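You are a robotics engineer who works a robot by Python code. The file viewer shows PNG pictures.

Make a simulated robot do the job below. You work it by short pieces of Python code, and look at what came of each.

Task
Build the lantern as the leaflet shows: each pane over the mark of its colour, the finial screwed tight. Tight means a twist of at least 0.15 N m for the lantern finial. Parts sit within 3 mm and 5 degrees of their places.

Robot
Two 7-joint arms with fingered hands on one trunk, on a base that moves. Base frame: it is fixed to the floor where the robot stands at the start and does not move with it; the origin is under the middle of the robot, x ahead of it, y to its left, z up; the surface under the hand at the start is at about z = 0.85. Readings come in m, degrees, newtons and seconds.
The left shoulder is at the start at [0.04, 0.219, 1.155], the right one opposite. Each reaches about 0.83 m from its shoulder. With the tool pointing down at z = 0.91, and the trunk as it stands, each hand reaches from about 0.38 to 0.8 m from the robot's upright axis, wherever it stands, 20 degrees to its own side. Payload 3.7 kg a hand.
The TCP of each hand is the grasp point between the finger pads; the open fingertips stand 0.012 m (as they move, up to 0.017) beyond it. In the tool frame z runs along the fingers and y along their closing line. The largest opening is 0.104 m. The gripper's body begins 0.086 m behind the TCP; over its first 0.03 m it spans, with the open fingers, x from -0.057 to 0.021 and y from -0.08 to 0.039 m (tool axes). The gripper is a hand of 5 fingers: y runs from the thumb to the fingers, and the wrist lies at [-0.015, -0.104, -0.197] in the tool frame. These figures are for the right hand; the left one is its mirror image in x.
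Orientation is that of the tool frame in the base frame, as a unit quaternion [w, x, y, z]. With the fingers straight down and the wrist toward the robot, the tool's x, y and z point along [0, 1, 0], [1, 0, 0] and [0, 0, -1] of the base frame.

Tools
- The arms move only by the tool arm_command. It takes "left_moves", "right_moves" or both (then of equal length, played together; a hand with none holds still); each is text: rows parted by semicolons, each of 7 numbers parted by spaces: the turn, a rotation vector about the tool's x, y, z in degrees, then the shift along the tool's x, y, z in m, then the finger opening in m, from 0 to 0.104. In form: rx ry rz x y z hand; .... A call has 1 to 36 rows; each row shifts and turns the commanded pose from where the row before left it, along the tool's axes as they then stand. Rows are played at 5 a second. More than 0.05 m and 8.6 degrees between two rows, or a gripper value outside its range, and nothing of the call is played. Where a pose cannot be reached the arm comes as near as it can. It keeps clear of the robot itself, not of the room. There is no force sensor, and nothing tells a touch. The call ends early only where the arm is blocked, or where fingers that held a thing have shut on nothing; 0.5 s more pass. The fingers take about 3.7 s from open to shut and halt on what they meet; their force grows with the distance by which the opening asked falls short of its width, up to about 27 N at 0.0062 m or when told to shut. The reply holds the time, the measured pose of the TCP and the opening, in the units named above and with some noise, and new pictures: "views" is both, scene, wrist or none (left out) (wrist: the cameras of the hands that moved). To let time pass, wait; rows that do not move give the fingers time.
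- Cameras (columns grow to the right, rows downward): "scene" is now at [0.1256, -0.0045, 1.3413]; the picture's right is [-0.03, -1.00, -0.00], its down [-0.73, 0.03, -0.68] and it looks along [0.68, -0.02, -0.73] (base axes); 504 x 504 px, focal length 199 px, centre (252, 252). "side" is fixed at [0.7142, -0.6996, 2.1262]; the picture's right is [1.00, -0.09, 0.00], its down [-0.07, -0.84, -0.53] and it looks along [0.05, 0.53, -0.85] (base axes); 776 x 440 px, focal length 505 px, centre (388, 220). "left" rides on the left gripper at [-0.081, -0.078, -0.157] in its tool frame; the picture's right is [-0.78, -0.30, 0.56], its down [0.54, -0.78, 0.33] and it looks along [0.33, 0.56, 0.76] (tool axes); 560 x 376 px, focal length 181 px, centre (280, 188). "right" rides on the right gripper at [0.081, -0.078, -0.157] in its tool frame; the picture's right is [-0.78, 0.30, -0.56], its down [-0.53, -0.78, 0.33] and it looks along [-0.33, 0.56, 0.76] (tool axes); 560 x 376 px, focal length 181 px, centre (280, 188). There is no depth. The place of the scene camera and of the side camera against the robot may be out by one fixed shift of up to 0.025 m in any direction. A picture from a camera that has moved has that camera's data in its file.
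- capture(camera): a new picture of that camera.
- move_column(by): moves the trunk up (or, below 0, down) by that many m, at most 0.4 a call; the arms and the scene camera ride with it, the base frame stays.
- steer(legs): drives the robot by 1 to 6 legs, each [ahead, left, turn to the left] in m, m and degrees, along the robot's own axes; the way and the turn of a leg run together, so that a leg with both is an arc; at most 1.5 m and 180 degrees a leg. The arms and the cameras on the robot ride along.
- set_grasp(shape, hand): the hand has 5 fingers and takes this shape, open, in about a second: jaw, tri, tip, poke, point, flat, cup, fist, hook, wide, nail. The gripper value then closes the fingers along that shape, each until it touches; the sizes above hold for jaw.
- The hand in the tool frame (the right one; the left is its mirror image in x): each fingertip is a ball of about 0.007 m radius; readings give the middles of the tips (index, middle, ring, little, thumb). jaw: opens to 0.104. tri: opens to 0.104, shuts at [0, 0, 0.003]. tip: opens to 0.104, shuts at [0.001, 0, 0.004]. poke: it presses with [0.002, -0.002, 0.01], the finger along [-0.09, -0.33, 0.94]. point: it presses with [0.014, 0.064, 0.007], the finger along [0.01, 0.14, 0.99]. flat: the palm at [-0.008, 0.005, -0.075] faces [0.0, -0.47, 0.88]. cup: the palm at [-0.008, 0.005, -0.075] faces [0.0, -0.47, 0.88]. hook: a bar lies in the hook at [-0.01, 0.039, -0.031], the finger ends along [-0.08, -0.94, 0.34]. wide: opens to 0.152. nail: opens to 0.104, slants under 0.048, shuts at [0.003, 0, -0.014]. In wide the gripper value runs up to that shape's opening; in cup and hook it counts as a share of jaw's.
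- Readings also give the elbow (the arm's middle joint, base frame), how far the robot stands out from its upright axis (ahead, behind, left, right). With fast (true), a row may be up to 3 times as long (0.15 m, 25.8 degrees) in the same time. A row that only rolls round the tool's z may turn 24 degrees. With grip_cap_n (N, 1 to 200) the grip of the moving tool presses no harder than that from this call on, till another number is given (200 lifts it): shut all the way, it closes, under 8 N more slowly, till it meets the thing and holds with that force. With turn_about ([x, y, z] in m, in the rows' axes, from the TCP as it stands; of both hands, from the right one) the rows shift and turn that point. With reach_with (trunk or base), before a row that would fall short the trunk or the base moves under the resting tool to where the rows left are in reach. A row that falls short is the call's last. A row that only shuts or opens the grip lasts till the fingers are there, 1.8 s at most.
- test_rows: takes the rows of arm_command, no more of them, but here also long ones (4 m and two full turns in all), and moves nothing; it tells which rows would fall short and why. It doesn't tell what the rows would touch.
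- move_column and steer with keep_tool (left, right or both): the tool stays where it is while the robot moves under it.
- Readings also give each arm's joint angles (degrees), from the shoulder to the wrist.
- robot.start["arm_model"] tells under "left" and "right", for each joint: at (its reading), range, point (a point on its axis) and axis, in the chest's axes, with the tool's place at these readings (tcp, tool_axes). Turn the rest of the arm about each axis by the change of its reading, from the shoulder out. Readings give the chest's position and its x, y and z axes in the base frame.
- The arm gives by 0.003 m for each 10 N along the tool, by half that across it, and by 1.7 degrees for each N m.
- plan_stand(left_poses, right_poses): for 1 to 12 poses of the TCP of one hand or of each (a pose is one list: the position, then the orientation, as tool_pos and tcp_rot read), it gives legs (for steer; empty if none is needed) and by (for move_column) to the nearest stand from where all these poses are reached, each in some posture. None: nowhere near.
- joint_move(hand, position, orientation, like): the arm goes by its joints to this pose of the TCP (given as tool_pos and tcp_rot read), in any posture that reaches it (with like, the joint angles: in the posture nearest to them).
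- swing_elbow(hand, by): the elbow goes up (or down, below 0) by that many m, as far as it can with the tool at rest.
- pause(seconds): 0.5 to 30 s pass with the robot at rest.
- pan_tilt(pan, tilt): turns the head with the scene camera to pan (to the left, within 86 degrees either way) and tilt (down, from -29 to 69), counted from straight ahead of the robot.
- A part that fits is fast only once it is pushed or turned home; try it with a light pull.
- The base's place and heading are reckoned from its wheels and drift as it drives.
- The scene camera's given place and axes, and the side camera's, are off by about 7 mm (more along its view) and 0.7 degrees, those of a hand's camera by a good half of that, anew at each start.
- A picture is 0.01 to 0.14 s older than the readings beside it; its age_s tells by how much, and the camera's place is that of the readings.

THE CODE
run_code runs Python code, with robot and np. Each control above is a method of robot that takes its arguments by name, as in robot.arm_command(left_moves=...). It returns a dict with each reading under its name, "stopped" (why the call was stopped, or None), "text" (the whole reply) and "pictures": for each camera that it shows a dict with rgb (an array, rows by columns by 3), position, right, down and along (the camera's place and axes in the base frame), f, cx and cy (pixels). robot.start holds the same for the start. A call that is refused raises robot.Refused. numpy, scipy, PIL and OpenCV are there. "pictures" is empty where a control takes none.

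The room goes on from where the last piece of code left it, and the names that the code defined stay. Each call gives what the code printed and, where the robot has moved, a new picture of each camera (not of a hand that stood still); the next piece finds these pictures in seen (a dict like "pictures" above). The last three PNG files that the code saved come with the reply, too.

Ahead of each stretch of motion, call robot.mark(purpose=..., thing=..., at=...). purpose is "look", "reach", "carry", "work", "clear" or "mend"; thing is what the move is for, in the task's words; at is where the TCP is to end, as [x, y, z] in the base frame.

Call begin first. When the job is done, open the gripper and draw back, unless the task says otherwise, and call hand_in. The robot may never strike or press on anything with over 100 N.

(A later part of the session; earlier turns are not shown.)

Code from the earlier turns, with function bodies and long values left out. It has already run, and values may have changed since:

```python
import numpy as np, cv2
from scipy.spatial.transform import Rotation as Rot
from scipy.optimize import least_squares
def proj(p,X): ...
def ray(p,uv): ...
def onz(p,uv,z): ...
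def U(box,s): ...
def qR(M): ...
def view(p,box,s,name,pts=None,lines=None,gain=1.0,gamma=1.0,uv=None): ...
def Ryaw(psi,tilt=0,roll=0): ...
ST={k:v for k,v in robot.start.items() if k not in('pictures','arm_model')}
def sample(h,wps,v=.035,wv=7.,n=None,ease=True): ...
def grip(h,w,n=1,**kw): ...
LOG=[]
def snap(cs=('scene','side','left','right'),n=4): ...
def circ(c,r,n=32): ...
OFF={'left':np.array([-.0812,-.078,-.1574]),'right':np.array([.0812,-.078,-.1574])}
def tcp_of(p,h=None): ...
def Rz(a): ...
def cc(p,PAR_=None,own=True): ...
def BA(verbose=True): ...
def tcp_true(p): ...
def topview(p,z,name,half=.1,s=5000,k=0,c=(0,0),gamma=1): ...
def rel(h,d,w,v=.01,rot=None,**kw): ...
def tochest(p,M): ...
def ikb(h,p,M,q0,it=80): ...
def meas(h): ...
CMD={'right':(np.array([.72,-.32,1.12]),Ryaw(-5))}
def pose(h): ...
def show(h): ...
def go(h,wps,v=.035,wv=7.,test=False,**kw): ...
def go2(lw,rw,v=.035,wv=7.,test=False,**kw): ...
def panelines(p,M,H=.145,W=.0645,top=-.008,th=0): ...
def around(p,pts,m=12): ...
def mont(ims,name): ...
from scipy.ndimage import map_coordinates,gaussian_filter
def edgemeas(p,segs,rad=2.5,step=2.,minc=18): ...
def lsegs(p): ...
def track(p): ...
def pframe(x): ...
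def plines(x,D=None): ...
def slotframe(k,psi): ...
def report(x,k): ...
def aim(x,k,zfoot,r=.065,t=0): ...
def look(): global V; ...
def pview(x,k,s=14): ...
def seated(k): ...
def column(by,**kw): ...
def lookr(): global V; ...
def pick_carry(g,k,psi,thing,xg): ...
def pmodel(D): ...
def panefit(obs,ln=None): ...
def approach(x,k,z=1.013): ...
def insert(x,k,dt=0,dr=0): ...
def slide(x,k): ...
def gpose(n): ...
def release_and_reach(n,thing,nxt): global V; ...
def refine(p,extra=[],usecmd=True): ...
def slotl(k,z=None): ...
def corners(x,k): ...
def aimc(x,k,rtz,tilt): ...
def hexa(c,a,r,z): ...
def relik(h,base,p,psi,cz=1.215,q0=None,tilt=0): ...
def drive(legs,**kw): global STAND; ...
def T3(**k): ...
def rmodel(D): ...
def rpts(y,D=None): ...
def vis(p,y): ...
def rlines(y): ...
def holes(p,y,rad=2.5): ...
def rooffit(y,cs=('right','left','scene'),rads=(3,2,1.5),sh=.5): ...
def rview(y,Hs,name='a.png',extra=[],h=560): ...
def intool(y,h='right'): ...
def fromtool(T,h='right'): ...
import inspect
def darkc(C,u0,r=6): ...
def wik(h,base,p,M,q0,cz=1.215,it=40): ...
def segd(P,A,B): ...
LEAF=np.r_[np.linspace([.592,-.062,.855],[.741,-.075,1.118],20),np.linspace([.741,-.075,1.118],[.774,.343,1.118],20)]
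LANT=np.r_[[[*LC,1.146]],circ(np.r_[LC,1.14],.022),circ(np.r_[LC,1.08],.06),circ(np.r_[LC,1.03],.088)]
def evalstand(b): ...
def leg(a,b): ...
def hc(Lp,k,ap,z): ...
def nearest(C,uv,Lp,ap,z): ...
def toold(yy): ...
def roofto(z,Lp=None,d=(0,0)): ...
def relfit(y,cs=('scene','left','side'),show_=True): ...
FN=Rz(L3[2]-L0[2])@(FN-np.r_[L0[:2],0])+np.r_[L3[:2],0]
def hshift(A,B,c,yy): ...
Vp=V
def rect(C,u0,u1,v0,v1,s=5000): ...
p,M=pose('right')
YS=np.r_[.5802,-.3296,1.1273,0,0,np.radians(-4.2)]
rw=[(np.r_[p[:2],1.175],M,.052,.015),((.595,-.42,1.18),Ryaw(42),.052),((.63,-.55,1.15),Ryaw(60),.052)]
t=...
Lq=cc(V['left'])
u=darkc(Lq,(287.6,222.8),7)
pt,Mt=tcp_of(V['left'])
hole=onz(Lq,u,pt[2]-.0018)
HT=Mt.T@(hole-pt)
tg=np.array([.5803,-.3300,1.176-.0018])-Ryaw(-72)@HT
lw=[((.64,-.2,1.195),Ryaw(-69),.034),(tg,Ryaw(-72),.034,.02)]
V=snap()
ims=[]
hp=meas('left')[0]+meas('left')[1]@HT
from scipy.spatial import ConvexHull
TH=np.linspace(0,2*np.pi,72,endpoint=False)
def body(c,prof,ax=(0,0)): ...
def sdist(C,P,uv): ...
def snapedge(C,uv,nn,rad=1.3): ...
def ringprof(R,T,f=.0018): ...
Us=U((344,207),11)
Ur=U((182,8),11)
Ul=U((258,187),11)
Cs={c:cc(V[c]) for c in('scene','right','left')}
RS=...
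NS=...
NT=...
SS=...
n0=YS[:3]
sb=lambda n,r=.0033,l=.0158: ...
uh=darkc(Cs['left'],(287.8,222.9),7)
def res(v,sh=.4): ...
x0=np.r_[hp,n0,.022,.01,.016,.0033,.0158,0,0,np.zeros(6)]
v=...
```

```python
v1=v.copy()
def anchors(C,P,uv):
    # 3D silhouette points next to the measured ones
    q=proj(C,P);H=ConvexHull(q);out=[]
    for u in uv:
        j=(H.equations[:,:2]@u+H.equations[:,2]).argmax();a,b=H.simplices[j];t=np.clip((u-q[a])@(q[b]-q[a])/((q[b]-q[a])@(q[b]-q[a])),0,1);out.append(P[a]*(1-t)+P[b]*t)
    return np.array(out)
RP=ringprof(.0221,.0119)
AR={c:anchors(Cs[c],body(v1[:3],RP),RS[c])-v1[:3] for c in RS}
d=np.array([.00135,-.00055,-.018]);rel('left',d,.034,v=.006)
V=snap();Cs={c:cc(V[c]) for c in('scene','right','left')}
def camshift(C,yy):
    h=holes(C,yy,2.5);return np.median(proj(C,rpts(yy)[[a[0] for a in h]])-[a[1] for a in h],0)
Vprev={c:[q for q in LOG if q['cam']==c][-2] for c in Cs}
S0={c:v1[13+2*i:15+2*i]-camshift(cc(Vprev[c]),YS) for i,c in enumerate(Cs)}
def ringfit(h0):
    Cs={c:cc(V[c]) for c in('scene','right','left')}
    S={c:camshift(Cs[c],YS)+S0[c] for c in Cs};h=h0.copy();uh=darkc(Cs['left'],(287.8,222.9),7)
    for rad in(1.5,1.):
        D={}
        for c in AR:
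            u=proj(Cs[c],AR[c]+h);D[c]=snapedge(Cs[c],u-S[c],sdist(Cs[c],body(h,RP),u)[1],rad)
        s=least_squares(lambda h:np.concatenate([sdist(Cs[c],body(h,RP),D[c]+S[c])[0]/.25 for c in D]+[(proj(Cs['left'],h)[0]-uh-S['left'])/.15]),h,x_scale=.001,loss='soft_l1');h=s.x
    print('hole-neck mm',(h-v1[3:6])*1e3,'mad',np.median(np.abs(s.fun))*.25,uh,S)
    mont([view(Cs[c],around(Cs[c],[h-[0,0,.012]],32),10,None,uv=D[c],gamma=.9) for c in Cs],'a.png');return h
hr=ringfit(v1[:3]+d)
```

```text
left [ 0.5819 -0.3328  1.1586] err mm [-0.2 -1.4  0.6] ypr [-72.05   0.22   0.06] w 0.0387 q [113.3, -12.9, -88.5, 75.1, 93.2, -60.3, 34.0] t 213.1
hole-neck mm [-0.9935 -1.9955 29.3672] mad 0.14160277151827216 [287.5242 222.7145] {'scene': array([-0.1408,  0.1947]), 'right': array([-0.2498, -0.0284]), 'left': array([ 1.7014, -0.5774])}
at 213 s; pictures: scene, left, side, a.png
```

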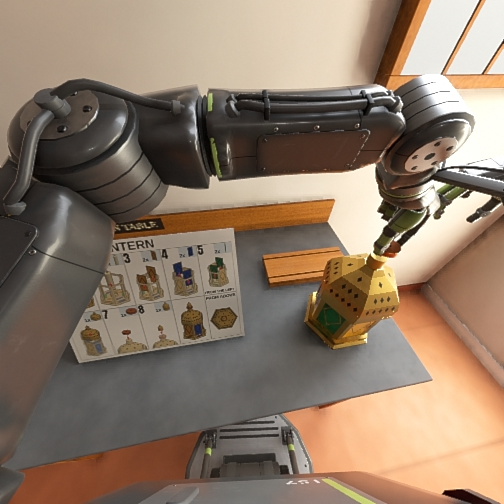

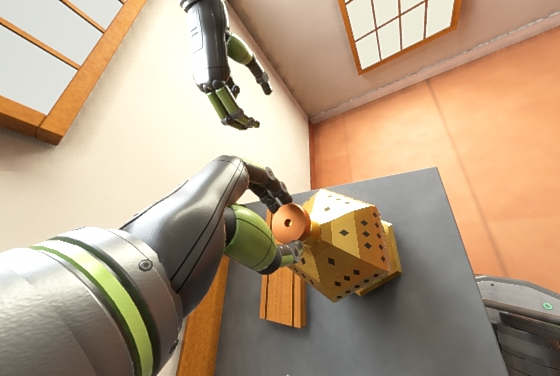

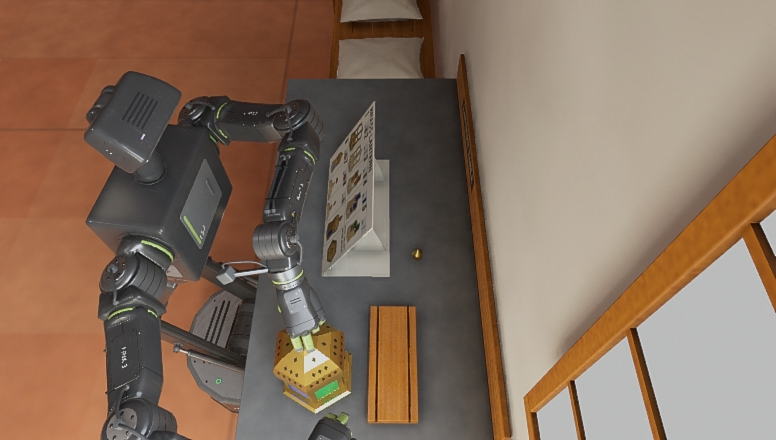

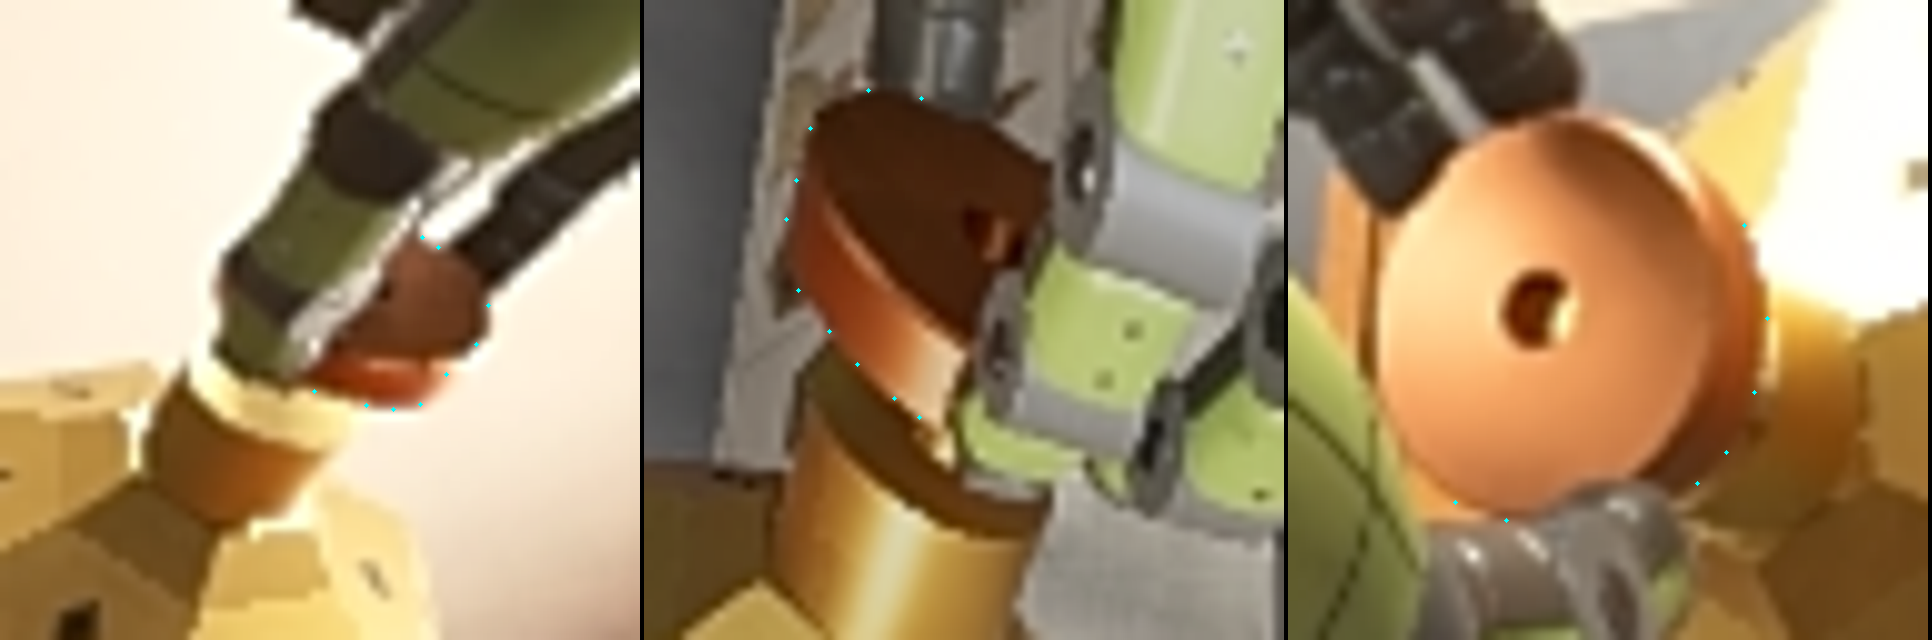

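```python
def shiftcam(C,x):
    q=dict(C);R_=Rot.from_rotvec(x[3:]).as_matrix();q['position']=C['position']+x[:3]
    for k in('right','down','along'):q[k]=R_@C[k]
    return q
def pnp(C,yy,sp=.001,sr=.002):
    for rad in(3,1.5):
        h=holes(C if rad==3 else Q,yy,rad);X=rpts(yy)[[a[0] for a in h]];u=np.array([a[1] for a in h])
        s=least_squares(lambda x:np.r_[(proj(shiftcam(C,x),X)-u).ravel()/.3,x[:3]/sp,x[3:]/sr],np.zeros(6),x_scale=.001,loss='soft_l1');Q=shiftcam(C,s.x)
    return Q,np.round(s.x*1e3,1),len(h)
for W in(Vprev,V):
    Q,x,n=pnp(cc(W['left']),YS);pt,Mt=tcp_of(W['left'])
    d_=np.linalg.norm(pt+Mt@HT-cc(W['left'])['position']);r_=ray(Q,(287.65,222.85));r_=r_/np.linalg.norm(r_)
    print(x,n,'hole',Q['position']+d_*r_,'tcp',pt)
S0['left']=S0['left']
AR_=AR;
def ringfit2(h0,cs=('scene','right')):
    Cs={c:cc(V[c]) for c in cs};S={c:camshift(Cs[c],YS)+S0[c] for c in Cs};h=h0.copy()
    for rad in(1.5,1.):
        D={}
        for c in cs:
            u=proj(Cs[c],AR[c]+h);D[c]=snapedge(Cs[c],u-S[c],sdist(Cs[c],body(h,RP),u)[1],rad)
        s=least_squares(lambda h:np.concatenate([sdist(Cs[c],body(h,RP),D[c]+S[c])[0]/.25 for c in D]),h,x_scale=.001,loss='soft_l1');h=s.x
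    print('hole-neck mm',(h-v1[3:6])*1e3,np.round(s.fun*.25,1))
ringfit2(hr)
```

```text
[-0.1  0.5 -0.1  1.6  0.6 -2.2] 24 hole [[ 0.5355 -0.3119  1.4909]
 [ 0.537  -0.308   1.2466]] tcp [ 0.5802 -0.3304  1.1771]
[-1.4  0.2 -0.1  0.5  1.1 -1.5] 23 hole [[ 0.5362 -0.3148  1.4715]
 [ 0.5376 -0.3108  1.2274]] tcp [ 0.5818 -0.3327  1.1588]
hole-neck mm [-1.0672 -1.736  29.2042] [ 0.2 -0.7 -1.   0.   0.1 -0.2 -0.4 -0.1 -0.1  0.3  0.1 -0.1 -0.   0.1  0.5 -0.   0.1  0.1  0.2]
at 213 s; pictures: none, as the robot has not moved
```

```python
def holeL(p):
    Q,x,n=pnp(cc(p),YS);pt,Mt=tcp_of(p)
    d_=np.linalg.norm(pt+Mt@HT-cc(p)['position']);r_=ray(Q,(287.65,222.85))[1];r_=r_/np.linalg.norm(r_)
    return (Q['position']+d_*r_-YS[:3])*1e3
print(holeL(Vprev['left']),holeL(V['left']))
```

```text
[-0.8018  0.5316 47.8395] [-0.6318 -2.1603 29.4115]
at 213 s; pictures: none, as the robot has not moved
```

```python
d=np.array([.0009,.0018,-.0008]);rel('left',d,.034,v=.002)
V=snap();print(holeL(V['left']));hr=ringfit(hr+d);ringfit2(hr)
```

```text
left [ 0.5837 -0.3307  1.1582] err mm [ 0.6 -1.1  1. ] ypr [-71.97   0.1    0.06] w 0.0387 q [113.2, -12.3, -88.5, 75.6, 93.0, -60.3, 34.1] t 213.8
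[ 1.4279  0.2958 29.4081]
hole-neck mm [ 1.2038  0.4152 29.1937] mad 0.13169873033412255 [287.5654 222.7575] {'scene': array([-0.1468,  0.1965]), 'right': array([-0.2765, -0.0937]), 'left': array([1.6195, 0.1147])}
hole-neck mm [ 1.1356  0.6273 29.0664] [ 0.1 -0.8 -1.1 -0.1 -0.3 -0.3 -0.2 -0.  -0.1  0.2  0.  -0.1  0.1  1.2  0.1  0.   0.1  0.1  0.2]
at 214 s; pictures: scene, side, a.png
```

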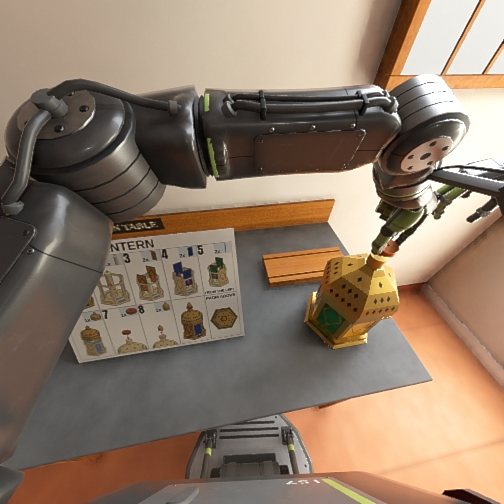

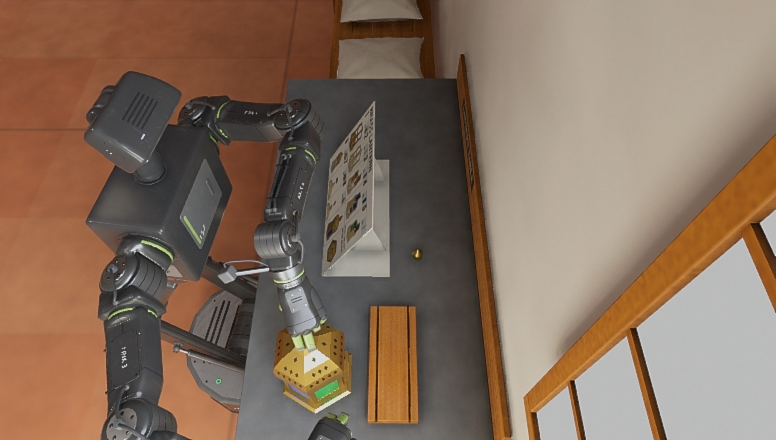

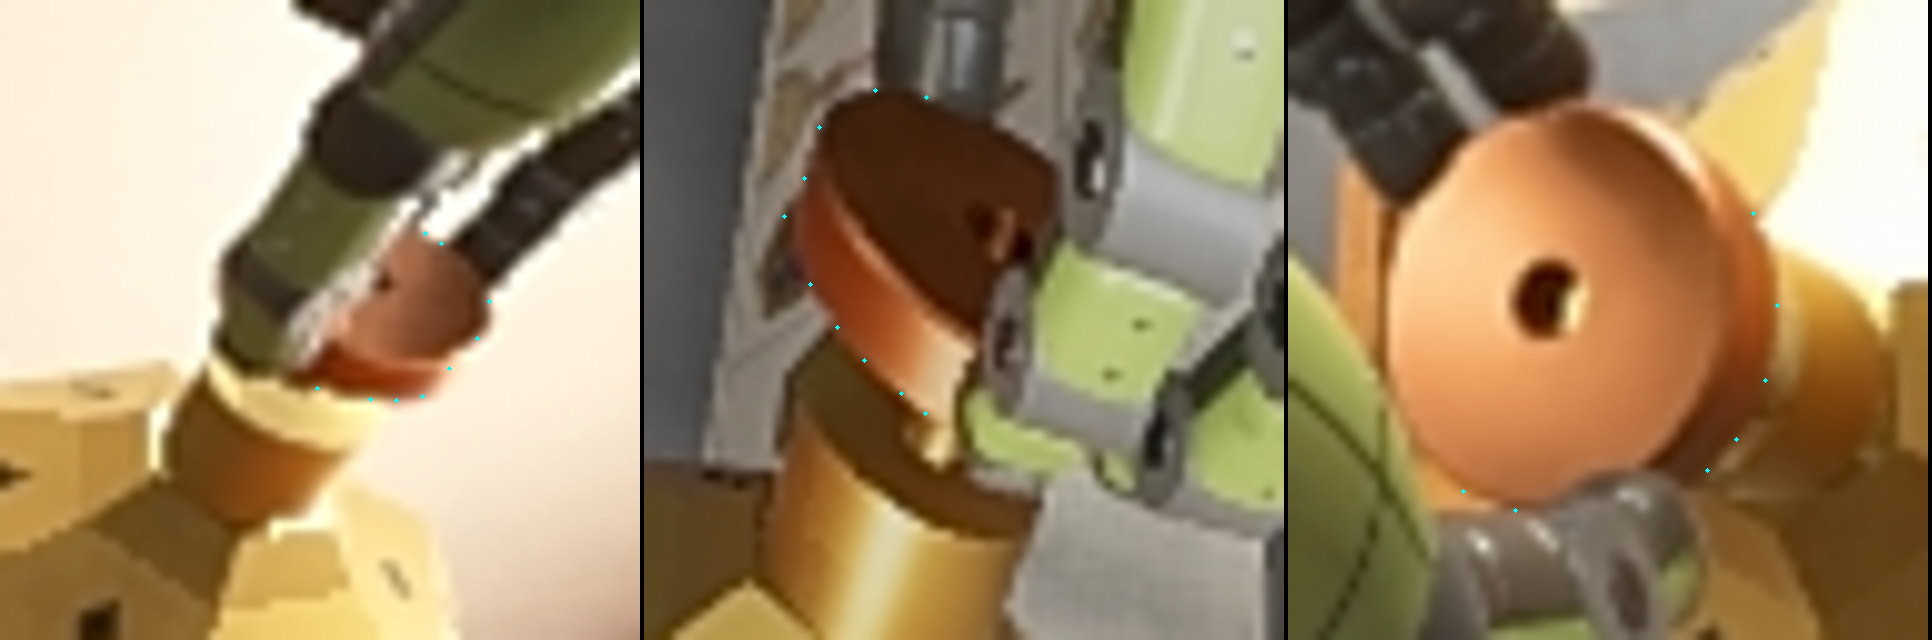

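```python
d=np.array([-.0007,-.0002,-.005]);p,M=pose('left')
go('left',[(p+[d[0],d[1],-.001],M,.034),(p+d,M,.034)],v=.0015)
V=snap();print(holeL(V['left']));hr=ringfit(hr+d);ringfit2(hr)
```

```text
left [ 0.5823 -0.3306  1.1504] err mm [-0.1 -0.8 -1.8] ypr [-72.01   0.18   0.15] w 0.0387 q [112.7, -12.4, -89.0, 76.3, 92.3, -59.8, 34.8] t 215.1
[ 0.2922  0.0301 22.2139]
hole-neck mm [-0.3979  0.4763 22.2966] mad 0.1784408321998736 [287.8634 222.8637] {'scene': array([-0.0975,  0.1969]), 'right': array([-0.3096, -0.0706]), 'left': array([0.8661, 0.0068])}
hole-neck mm [-0.2884  0.8488 22.1272] [ 0.6 -0.6 -0.9 -0.2 -0.3  0.7  1.2  0.2  0.1 -0.   0.2 -0.2  0.2  0.9 -0.2  0.   0.1  0.1  0.1]
at 215 s; pictures: scene, left, side, a.png
```

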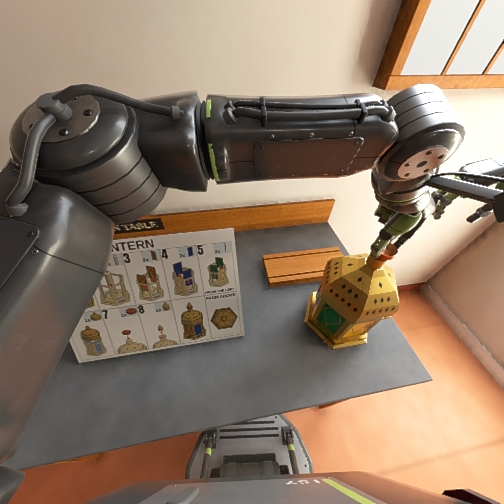

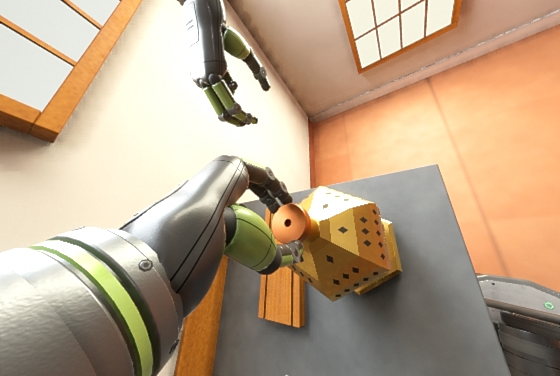

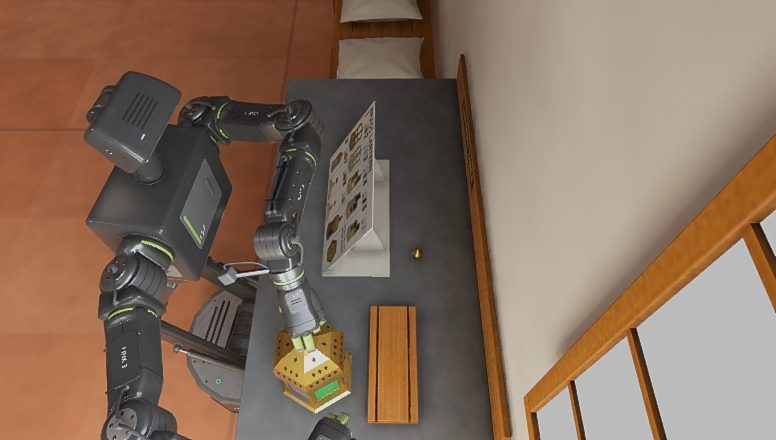

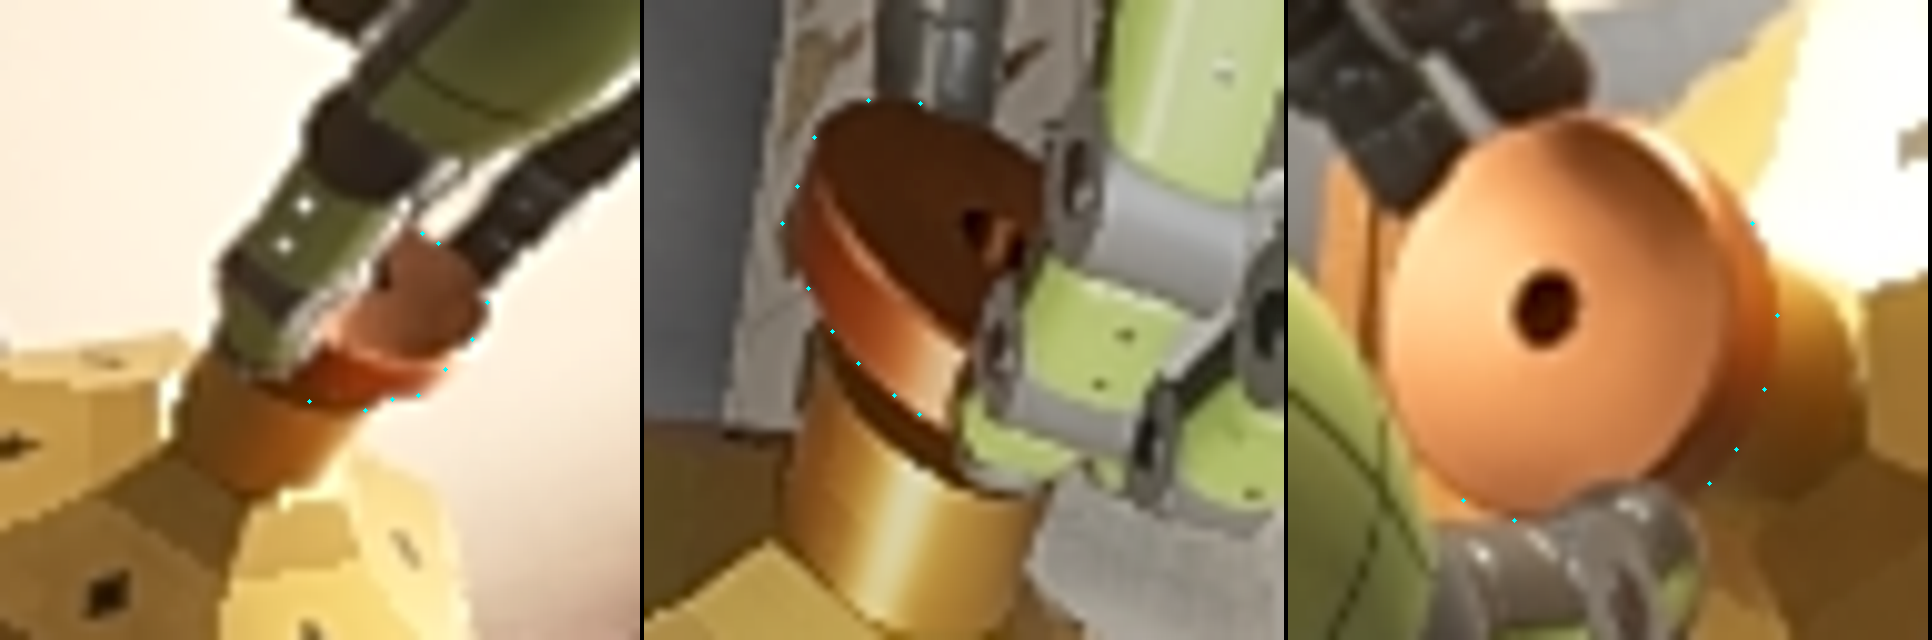

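```python
d=np.array([0,0,-.013]);rel('left',d,.034,v=.003)
V=snap();print(holeL(V['left']),ST['left_fingertips']);hr=ringfit(np.r_[hr[:2],v1[5]+.012])
```

```text
left [ 0.5831 -0.3309  1.1407] err mm [ 0.7 -1.1  1.5] ypr [-71.97   0.05  -0.04] w 0.0387 q [111.7, -12.2, -89.9, 77.3, 91.0, -58.7, 35.7] t 216.6
[ 0.4796  0.2693 11.5304] [[-0.0086, 0.0265, 0.0041], [0.0096, 0.0237, 0.0032], [0.0252, -0.0045, -0.0646], [0.0368, -0.0059, -0.0698], [-0.0003, -0.0271, 0.003]]
hole-neck mm [-0.2221  0.7788 11.7468] mad 0.1613742636273514 [288.374  224.4159] {'scene': array([-0.1083,  0.162 ]), 'right': array([-0.2151, -0.0832]), 'left': array([ 1.8191, -0.1866])}
at 217 s; pictures: scene, left, side, a.png
```

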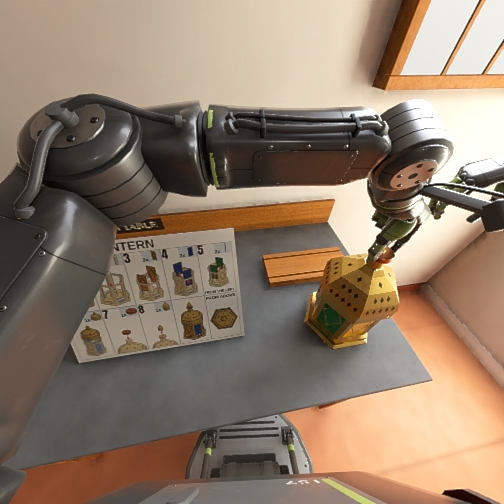

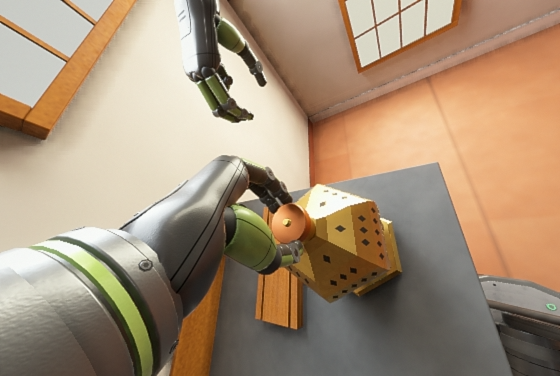

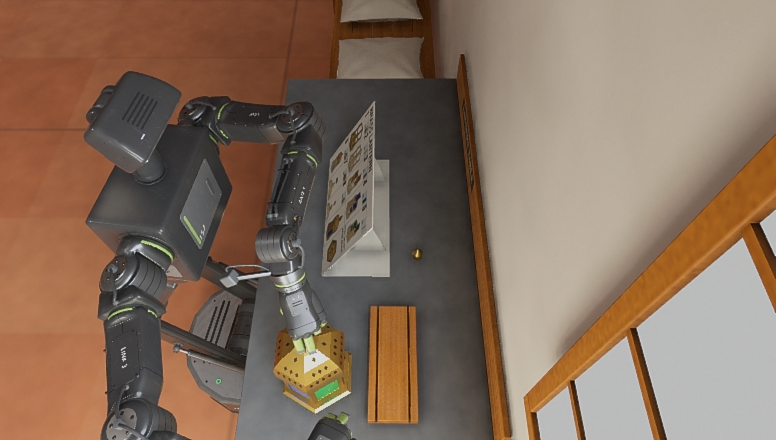

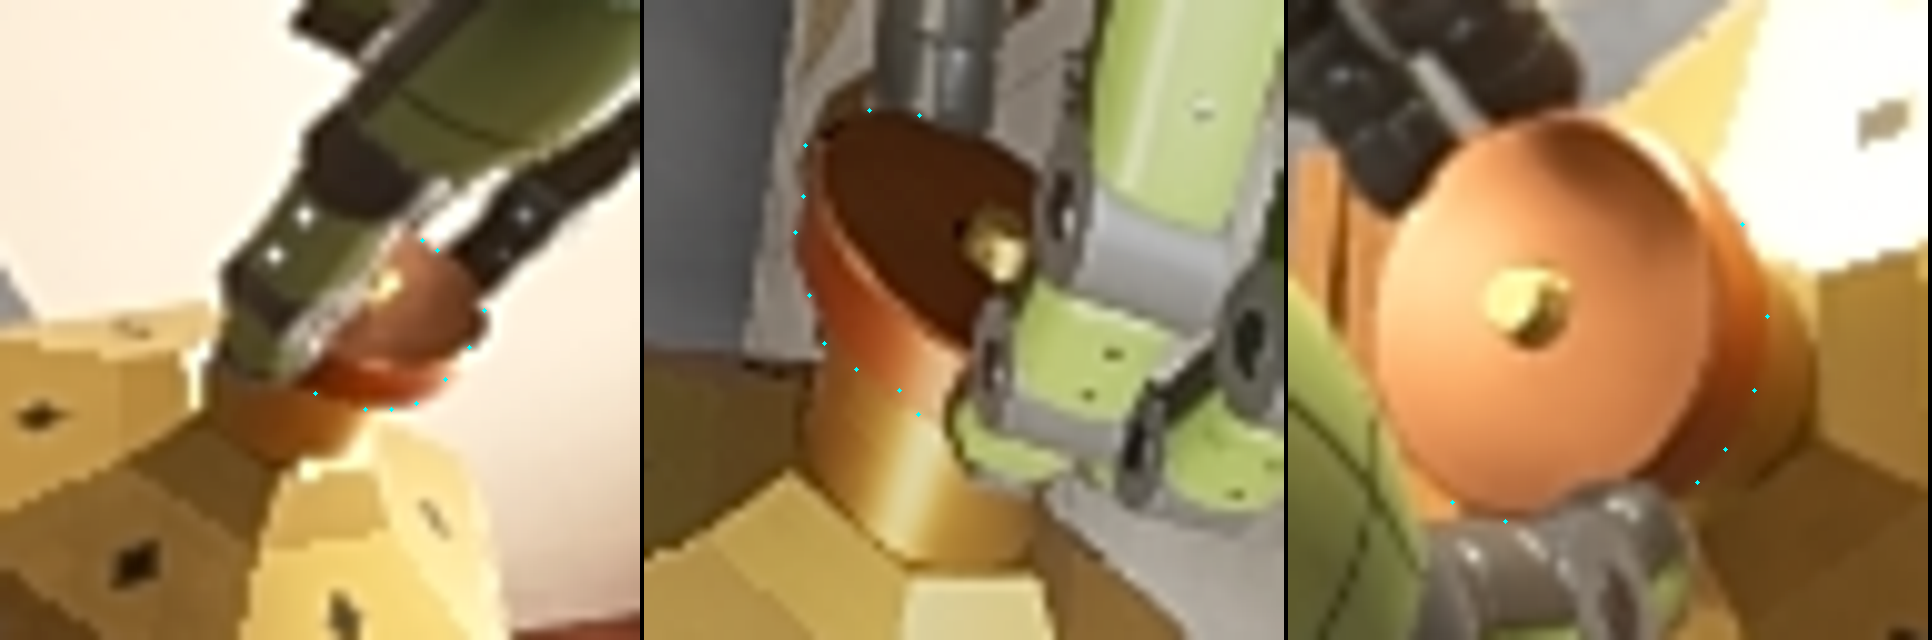

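```python
p,M=pose('left')
lw=[(p+[0,0,.04],M,.058,.015),((.61,-.2,1.18),Ryaw(-75,-6),.058),((.635,0.0,1.14),Ryaw(-80,-18),.058)]
t=go('left',lw,test=True);print(t)
if t.startswith('every'):
    rel('left',[0,0,-.001],.034,v=.003)
    robot.mark(purpose='clear',thing='red ring',at=[.635,0,1.14])
    grip('left',.058)
    go('left',lw)
    V=snap();y=relfit(YS,('scene','left','side','right'));Vring=V
    ims=[]
    for c in('scene','right','left','side'):
        C=cc(V[c]);yy=toold(YS) if c=='side' else YS;bx=around(C,[yy[:3]+[0,0,.008]],22);print(c,bx);ims.append(view(C,bx,11,None,gamma=.9))
    mont(ims,'a.png')
LEAF3=LEAF+[0,.0055,0];LANT3=LANT+[.0015,.004,0]
def simpath(h,wps,q=None):
    q=np.array(ST[h+'_joint angles']) if q is None else q;b=(*ST['robot x, y, heading'],);sm=sample(h,wps)
    for i,(p,M,w) in enumerate(sm):
        q,e,m,ps=wik(h,b,p,M,q,ST['chest position'][2],8)
        if i%2==0 or i==len(sm)-1:print(np.round(p,3),round(e,3),np.round(q).astype(int),np.round(ps[3],2),'leaf %.3f'%segd(LEAF3,ps[3],ps[5]),'cam %.3f'%segd(LEAF3,p+M@OFF[h],ps[6]),'lant %.3f'%min(segd(LANT3,ps[3],ps[5]),segd(LANT3,ps[1],ps[3])))
rw=[((.74,-.38,1.19),Ryaw(62),.046),((.83,-.14,1.12),Ryaw(66),.046),((.862,-.06,.98),Ryaw(68),.046),((.8656,-.016,.93),Ryaw(68),.046),((.8656,-.016,.873),Ryaw(68),.046)]
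simpath('right',rw);print(go('right',rw,test=True));print(ST['right_elbow'],ST['chest position'])
```

```text
every row is in reach
left fingertips at the last pose, as now bent (base frame): [[0.631, -0.028, 1.143], [0.649, -0.022, 1.144], [0.656, 0.027, 1.199], [0.668, 0.033, 1.204], [0.632, 0.024, 1.128]]
left [ 0.5829 -0.331   1.1405] err mm [ 0.6 -1.2  2.3] ypr [-71.9    0.08  -0.03] w 0.0387 q [111.7, -12.2, -89.9, 77.3, 91.0, -58.8, 35.8] t 217.0
left [ 0.5832 -0.3301  1.1388] err mm [ 0.9 -0.3  0.6] ypr [-72.08   0.12   0.13] w 0.0577 q [111.5, -12.2, -90.1, 77.4, 90.8, -58.6, 35.9] t 218.5
[[-0.0085, 0.0369, 0.0043], [0.008, 0.036, 0.0044], [0.0248, -0.0063, -0.057], [0.0368, -0.0075, -0.0636], [0.0001, -0.0366, 0.0034]]
left [0.6359 0.     1.1411] err mm [0.9 0.  1.1] ypr [-79.97 -17.84   0.19] w 0.0577 q [99.8, 62.7, -83.1, 131.2, 100.9, -43.8, 3.2] t 222.0
('scene', 'left', 'side', 'right') neck [ 0.5805 -0.33    1.1274] skirt [ 0.5811 -0.3292  1.0018] ypr [-3.8029 -0.2701  0.3504] [29, 21, 38, 31] [ 0.5286  0.331  -0.8344  0.2772 -0.0094 -0.2771 -0.3826  0.8563]
scene (359, 230, 403, 274)
right (196, 36, 240, 80)
left (287, 66, 331, 110)
side (280, 314, 324, 358)
[ 0.637 -0.539  1.153] 0.0 [110  62 -96  54 127 -97 -74] [ 0.34 -0.52  1.27] leaf 0.606 cam 0.573 lant 0.281
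[ 0.67  -0.489  1.164] 0.0 [110  58 -95  59 128 -93 -67] [ 0.36 -0.51  1.28] leaf 0.572 cam 0.524 lant 0.275
[ 0.706 -0.433  1.178] 0.0 [111  52 -95  60 129 -89 -61] [ 0.39 -0.49  1.29] leaf 0.529 cam 0.471 lant 0.253
[ 0.741 -0.376  1.189] 0.0 [111  44 -95  59 129 -86 -56] [ 0.42 -0.47  1.3 ] leaf 0.485 cam 0.422 lant 0.232
[ 0.764 -0.315  1.171] 0.0 [109  39 -95  63 129 -79 -51] [ 0.45 -0.45  1.3 ] leaf 0.427 cam 0.359 lant 0.206
[ 0.787 -0.254  1.153] 0.0 [107  33 -96  63 128 -74 -48] [ 0.48 -0.43  1.3 ] leaf 0.368 cam 0.298 lant 0.182
[ 0.81  -0.192  1.135] 0.0 [105  24 -96  60 127 -70 -45] [ 0.51 -0.39  1.29] leaf 0.313 cam 0.239 lant 0.161
[ 0.832 -0.135  1.112] 0.0 [102  15 -96  54 127 -67 -45] [ 0.53 -0.35  1.28] leaf 0.261 cam 0.184 lant 0.140
[ 0.845 -0.102  1.054] 0.0 [ 96  10 -98  50 125 -62 -47] [ 0.55 -0.32  1.25] leaf 0.204 cam 0.118 lant 0.108
[ 0.858 -0.069  0.996] 0.0 [ 90   2 -98  41 125 -59 -51] [ 0.56 -0.28  1.22] leaf 0.151 cam 0.056 lant 0.083
[ 0.865 -0.028  0.943] 0.0 [ 84  -8 -98  28 124 -57 -56] [ 0.56 -0.22  1.18] leaf 0.095 cam 0.026 lant 0.095
[ 0.866 -0.016  0.887] 0.003 [ 77 -19 -96   6 126 -59 -69] [ 0.55 -0.16  1.15] leaf 0.065 cam 0.055 lant 0.128
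[ 0.866 -0.016  0.873] 0.032 [ 75 -21 -95   4 126 -60 -73] [ 0.55 -0.15  1.14] leaf 0.051 cam 0.061 lant 0.137
every row is in reach
right fingertips at the last pose, as now bent (base frame): [[0.87, 0.017, 0.868], [0.887, 0.01, 0.868], [0.887, -0.033, 0.927], [0.897, -0.038, 0.934], [0.853, -0.049, 0.869]]
[0.3367, -0.5145, 1.273] [0.2622, 0.0064, 1.2174]
at 222 s; pictures: scene, left, side, a.png
```

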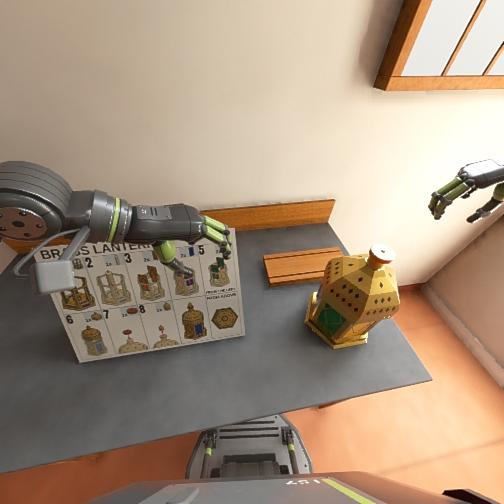

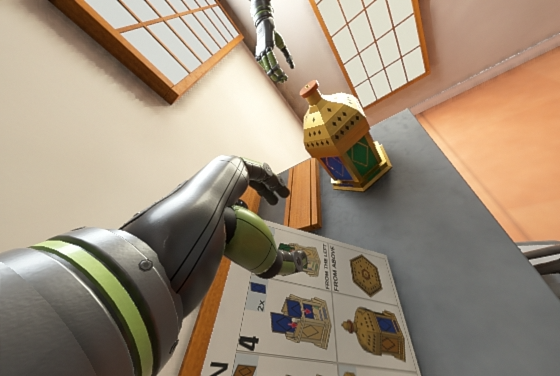

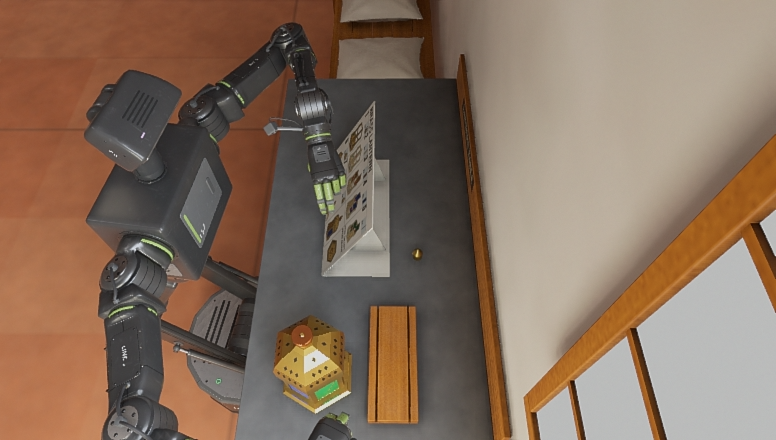

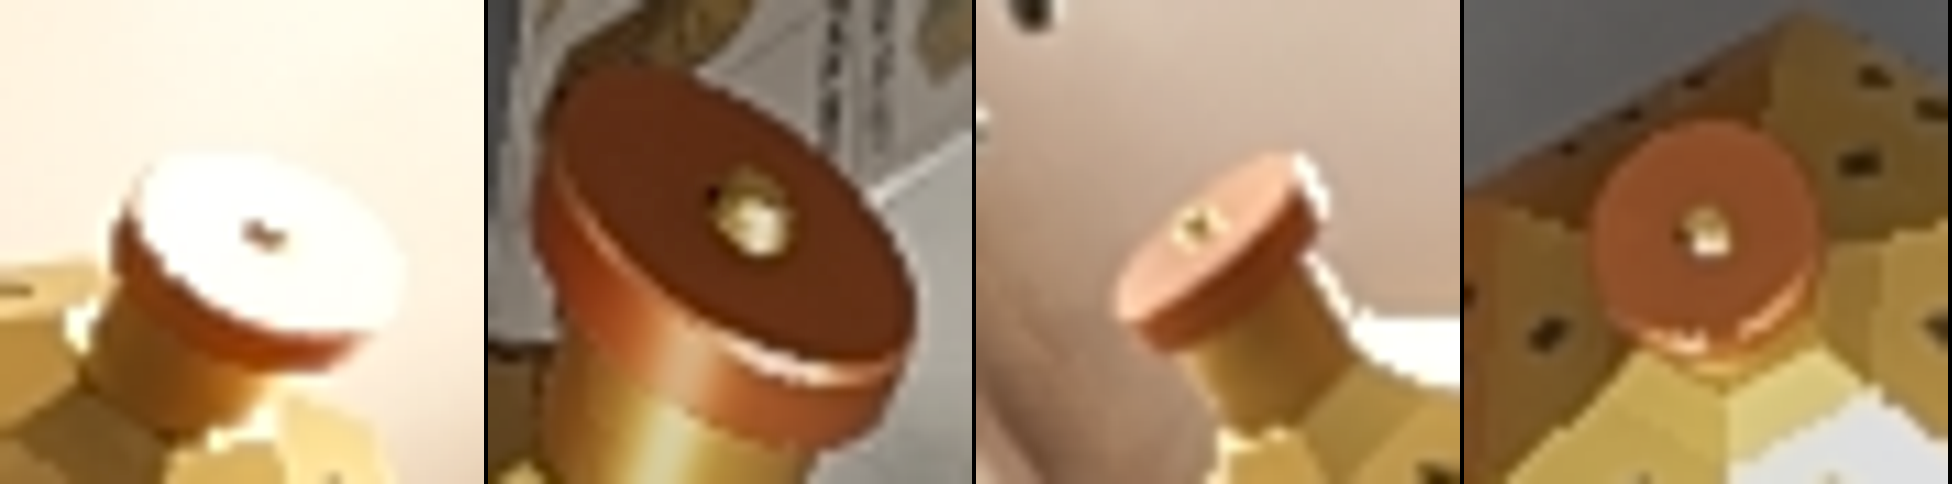

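```python
def simb(b,yaw,verbose=False):
    q=np.array(ST['right_joint angles']);b0=ST['robot x, y, heading'];p,M=pose('right');N=Rz(b[2]-b0[2]);p=N@(p-[b0[0],b0[1],0])+[b[0],b[1],0];M=N@M
    sv=CMD['right'];CMD['right']=(p,M)
    sm=sample('right',[((.78,-.36,1.18),Ryaw((yaw+68)/2),.046),((.85,-.15,1.08),Ryaw(yaw),.046),((.8656,-.07,.94),Ryaw(yaw),.046),((.8656,-.016,.918),Ryaw(yaw),.046),((.8656,-.016,.873),Ryaw(yaw),.046)],v=.015);CMD['right']=sv
    o=[]
    for p,M,w in sm:
        q,e,m,ps=wik('right',b,p,M,q,1.216,8);cam=p+M@(OFF['right']-.012*np.array([-.33,.56,.76]))
        o.append([-e,segd(LEAF3,ps[3],ps[5]),segd(LEAF3,cam,ps[6]),min(segd(LANT3,ps[3],ps[5]),segd(LANT3,ps[1],ps[3]))])
        if verbose:print(np.round(p,3),np.round(ps[3],3),np.round(o[-1],3))
    print(b,yaw,'err,leaf,cam,lant',np.round(np.min(o,0),3),np.round(q).astype(int),np.round(ps[3],2))
for b in[(.27,.02,-5),(.28,.02,-5),(.28,.04,-5),(.27,.04,-2),(.28,.06,-7),(.285,.06,-4)]:
    for yaw in(75,85):simb(b,yaw)
    evalstand(b)
```

```text
(0.27, 0.02, -5) 75 err,leaf,cam,lant [-0.     0.097  0.035  0.051] [ 78   6 -99  40 124 -51 -61] [ 0.6  -0.24  1.15]
(0.27, 0.02, -5) 85 err,leaf,cam,lant [-0.     0.09   0.052  0.058] [ 77   0 -97  25 128 -63 -78] [ 0.6  -0.21  1.14]
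(0.27, 0.02, -5) roof 0.0 15 yaw [-40, 120] fin 0.0 34 q4 50 [ 0.58 -0.27  1.11] leaf 0.096 lant 0.035 ring 0.076 2 67 leaf 0.288
(0.28, 0.02, -5) 75 err,leaf,cam,lant [-0.     0.101  0.035  0.052] [  79    9 -100   46  123  -49  -58] [ 0.61 -0.26  1.15]
(0.28, 0.02, -5) 85 err,leaf,cam,lant [-0.     0.1    0.052  0.054] [ 77   4 -98  34 127 -59 -73] [ 0.61 -0.23  1.15]
(0.28, 0.02, -5) roof 0.0 14 yaw [-40, 120] fin 0.0 36 q4 55 [ 0.59 -0.28  1.11] leaf 0.099 lant 0.033 ring 0.078 2 69 leaf 0.287
(0.28, 0.04, -5) 75 err,leaf,cam,lant [-0.     0.099  0.035  0.053] [  79   12 -100   47  123  -50  -59] [ 0.6  -0.25  1.15]
(0.28, 0.04, -5) 85 err,leaf,cam,lant [-0.     0.098  0.052  0.057] [ 78   7 -98  36 127 -60 -74] [ 0.61 -0.22  1.15]
(0.28, 0.04, -5) roof 0.0 17 yaw [-40, 110] fin 0.0 38 q4 56 [ 0.59 -0.27  1.11] leaf 0.097 lant 0.034 ring 0.118 2 64 leaf 0.287
(0.27, 0.04, -2) 75 err,leaf,cam,lant [-0.     0.1    0.035  0.053] [  79   15 -100   48  123  -49  -59] [ 0.61 -0.25  1.15]
(0.27, 0.04, -2) 85 err,leaf,cam,lant [-0.     0.099  0.052  0.057] [ 78  10 -97  37 127 -59 -74] [ 0.61 -0.23  1.15]
(0.27, 0.04, -2) roof 0.0 17 yaw [-30, 110] fin 0.0 42 q4 57 [ 0.59 -0.27  1.12] leaf 0.097 lant 0.035 ring 0.143 2 62 leaf 0.293
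(0.28, 0.06, -7) 75 err,leaf,cam,lant [-0.     0.094  0.035  0.057] [ 78  10 -99  44 124 -52 -63] [ 0.6  -0.23  1.15]
(0.28, 0.06, -7) 85 err,leaf,cam,lant [-0.     0.089  0.052  0.067] [ 77   4 -97  31 128 -63 -78] [ 0.6  -0.2   1.15]
(0.28, 0.06, -7) roof 0.0 21 yaw [-40, 110] fin 0.0 37 q4 53 [ 0.58 -0.26  1.11] leaf 0.093 lant 0.037 ring 0.139 2 60 leaf 0.282
(0.285, 0.06, -4) 75 err,leaf,cam,lant [-0.     0.1    0.035  0.055] [  79   17 -101   53  123  -49  -59] [ 0.61 -0.26  1.16]
(0.285, 0.06, -4) 85 err,leaf,cam,lant [-0.     0.101  0.052  0.058] [ 78  13 -98  43 127 -58 -73] [ 0.61 -0.23  1.15]
(0.285, 0.06, -4) roof 0.0 19 yaw [-40, 110] fin 0.0 43 q4 60 [ 0.59 -0.27  1.11] leaf 0.097 lant 0.034 ring 0.165 2 60 leaf 0.290
at 222 s; pictures: none, as the robot has not moved
```

```python
def finpath(yaw): return [((.80,-.30,1.18),Ryaw((yaw+62)/2),.046),((.868,-.07,1.13),Ryaw(yaw-2),.046),((.872,-.035,1.05),Ryaw(yaw),.046),((.870,-.03,.95),Ryaw(yaw),.046),((.8656,-.016,.918),Ryaw(yaw),.046),((.8656,-.016,.873),Ryaw(yaw),.046)]
def simb(b,yaw,verbose=False):
    q=np.array(ST['right_joint angles']);b0=ST['robot x, y, heading'];p,M=pose('right');N=Rz(b[2]-b0[2]);p=N@(p-[b0[0],b0[1],0])+[b[0],b[1],0];M=N@M
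    sv=CMD['right'];CMD['right']=(p,M)
    sm=sample('right',finpath(yaw),v=.015);CMD['right']=sv
    o=[]
    for p,M,w in sm:
        q,e,m,ps=wik('right',b,p,M,q,1.216,8);cam=p+M@(OFF['right']-.012*np.array([-.33,.56,.76]))
        o.append([-e,segd(LEAF3,ps[4],ps[5]),segd(LEAF3,cam,ps[6]),min(segd(LANT3,ps[3],ps[5]),segd(LANT3,ps[1],ps[3]))])
        if verbose:print(np.round(p,3),np.round(ps[3],3),np.round(o[-1],3))
    s='%s %d err,leaf,cam,lant %s %s %s'%(b,yaw,np.round(np.min(o,0),3),np.round(q).astype(int),np.round(ps[3],2))
    for p in np.linspace([.87,-.03,1.1],[.58,-.33,1.16],8):q,e,m,ps=wik('right',b,p,Ryaw(yaw),q,1.216,20)
    for a in range(90,-150,-5):
        q,e,m,ps=wik('right',b,[.58,-.33,1.16],Ryaw(a),q,1.216,14)
        if e>.001 or m<3:break
    print(s,'screw to',a,np.round(q).astype(int))
for b in[(.27,.02,-5),(.27,.04,-5),(.27,.06,-5),(.28,.06,-8),(.28,.04,-8),(.285,.05,-10),(.29,.07,-11),(.275,.08,-7)]:
    for yaw in(80,88):simb(b,yaw)
```

```text
(0.27, 0.02, -5) 80 err,leaf,cam,lant [-0.     0.103  0.04   0.073] [ 77   4 -98  34 126 -57 -69] [ 0.6  -0.23  1.15] screw to -45 [ 118   75  -84  138   82 -113   95]
(0.27, 0.02, -5) 88 err,leaf,cam,lant [-0.     0.09   0.055  0.094] [ 76  -5 -96  16 129 -68 -84] [ 0.6  -0.18  1.14] screw to -45 [ 118   75  -84  138   82 -113   95]
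(0.27, 0.04, -5) 80 err,leaf,cam,lant [-0.     0.101  0.04   0.077] [ 78   6 -98  36 126 -57 -70] [ 0.6  -0.22  1.15] screw to -45 [ 110   78  -76  137   79 -113   89]
(0.27, 0.04, -5) 88 err,leaf,cam,lant [-0.     0.091  0.055  0.098] [ 77  -1 -96  21 129 -67 -84] [ 0.6  -0.18  1.14] screw to -45 [ 111   78  -76  137   79 -113   89]
(0.27, 0.06, -5) 80 err,leaf,cam,lant [-0.     0.099  0.04   0.083] [ 78   9 -97  37 126 -58 -71] [ 0.6  -0.22  1.15] screw to -45 [ 102   81  -67  135   77 -113   84]
(0.27, 0.06, -5) 88 err,leaf,cam,lant [-0.     0.089  0.055  0.104] [ 77   2 -96  23 129 -67 -84] [ 0.6  -0.18  1.14] screw to -45 [ 103   81  -68  135   77 -113   84]
(0.28, 0.06, -8) 80 err,leaf,cam,lant [-0.     0.098  0.04   0.084] [ 78   5 -98  36 126 -58 -72] [ 0.59 -0.21  1.15] screw to -50 [ 113   77  -81  135   78 -113   90]
(0.28, 0.06, -8) 88 err,leaf,cam,lant [-0.     0.087  0.055  0.107] [ 77  -2 -96  21 129 -68 -85] [ 0.6  -0.18  1.14] screw to -50 [ 114   77  -81  135   78 -113   90]
(0.28, 0.04, -8) 80 err,leaf,cam,lant [-0.     0.1    0.04   0.079] [ 77   3 -98  34 126 -58 -71] [ 0.6  -0.22  1.15] screw to -50 [ 120   74  -87  136   81 -113   96]
(0.28, 0.04, -8) 88 err,leaf,cam,lant [-0.     0.088  0.055  0.101] [ 76  -5 -96  18 129 -68 -85] [ 0.6  -0.18  1.14] screw to -50 [ 120   74  -88  136   81 -113   96]
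(0.285, 0.05, -10) 80 err,leaf,cam,lant [-0.     0.097  0.04   0.084] [ 77   1 -98  33 126 -59 -72] [ 0.59 -0.21  1.15] screw to -55 [ 124   71  -93  134   81 -113   99]
(0.285, 0.05, -10) 88 err,leaf,cam,lant [-0.     0.08   0.055  0.109] [ 76  -8 -96  13 129 -70 -87] [ 0.6  -0.16  1.14] screw to -55 [ 124   71  -94  134   81 -113   99]
(0.29, 0.07, -11) 80 err,leaf,cam,lant [-0.     0.096  0.04   0.089] [ 77   3 -98  35 126 -59 -73] [ 0.59 -0.21  1.15] screw to -55 [ 119   74  -88  133   78 -113   94]
(0.29, 0.07, -11) 88 err,leaf,cam,lant [-0.     0.083  0.055  0.113] [ 77  -4 -96  19 129 -69 -87] [ 0.6  -0.17  1.14] screw to -55 [ 119   74  -89  133   78 -113   94]
(0.275, 0.08, -7) 80 err,leaf,cam,lant [-0.     0.095  0.04   0.092] [ 77   8 -97  36 127 -59 -74] [ 0.59 -0.2   1.15] screw to -50 [ 105   81  -72  133   75 -113   85]
(0.275, 0.08, -7) 88 err,leaf,cam,lant [-0.     0.083  0.055  0.116] [ 77   1 -96  21 129 -69 -87] [ 0.6  -0.17  1.14] screw to -50 [ 106   81  -73  133   75 -113   85]
at 222 s; pictures: none, as the robot has not moved
```

```python
robot.mark(purpose='reach',thing='finial',at=[.866,-.016,.873])
drive([leg(ST['robot x, y, heading'],(.274,.07,-6.5))])
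fp=finpath(86)
t=go('right',fp,test=True);print(t);simb(tuple(ST['robot x, y, heading']),86)
if t.startswith('every'):
    go('right',fp[:2]);print(ST['right_elbow'],ST['chest position'])
V=snap()
ims=[]
for c in('scene','left'):
    C=cc(V[c]);bx=around(C,[YS[:3]-[0,0,.07]],50);print(c,bx);ims.append(view(C,bx,8,None,pts=rpts(YS)[vis(C,YS)],gamma=.9))
C=cc(V['right']);bx=around(C,[FN],20);print(bx);ims.append(view(C,bx,20,None,pts=[FN,FN+[0,0,.027]],gamma=.8))
mont(ims,'a.png')
```

```text
[0.2763, 0.0728, -6.6]
left [0.6511 0.1066 1.14  ]  ypr [-73.92 -18.21  -0.07] w 0.0577 q [99.6, 62.8, -83.1, 131.2, 100.9, -43.6, 3.1] t 223.6
right [ 0.7048 -0.4414  1.1504]  ypr [66.19  0.19 -0.04] w 0.052 q [110.4, 63.6, -95.9, 52.9, 126.9, -98.4, -75.9] t 223.6
every row is in reach
right fingertips at the last pose, as now bent (base frame): [[0.858, 0.016, 0.868], [0.876, 0.014, 0.868], [0.889, -0.027, 0.927], [0.9, -0.028, 0.934], [0.862, -0.052, 0.869]]
(0.2763, 0.0728, -6.6) 86 err,leaf,cam,lant [-0.     0.092  0.051  0.102] [ 77   5 -96  28 128 -65 -81] [ 0.6  -0.19  1.14] screw to -50 [ 107   80  -74  134   76 -113   87]
right [ 0.8669 -0.072   1.1294] err mm [-1.1 -2.  -0.6] ypr [83.87  0.02  0.16] w 0.0455 q [101.5, 15.8, -92.0, 40.2, 129.8, -83.2, -64.8] t 227.3
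[0.5871, -0.2515, 1.2792] [0.2805, 0.0738, 1.2182]
scene (371, 241, 471, 341)
left (292, 37, 392, 137)
(201, 200, 241, 240)
at 227 s; pictures: scene, right, left, side
```

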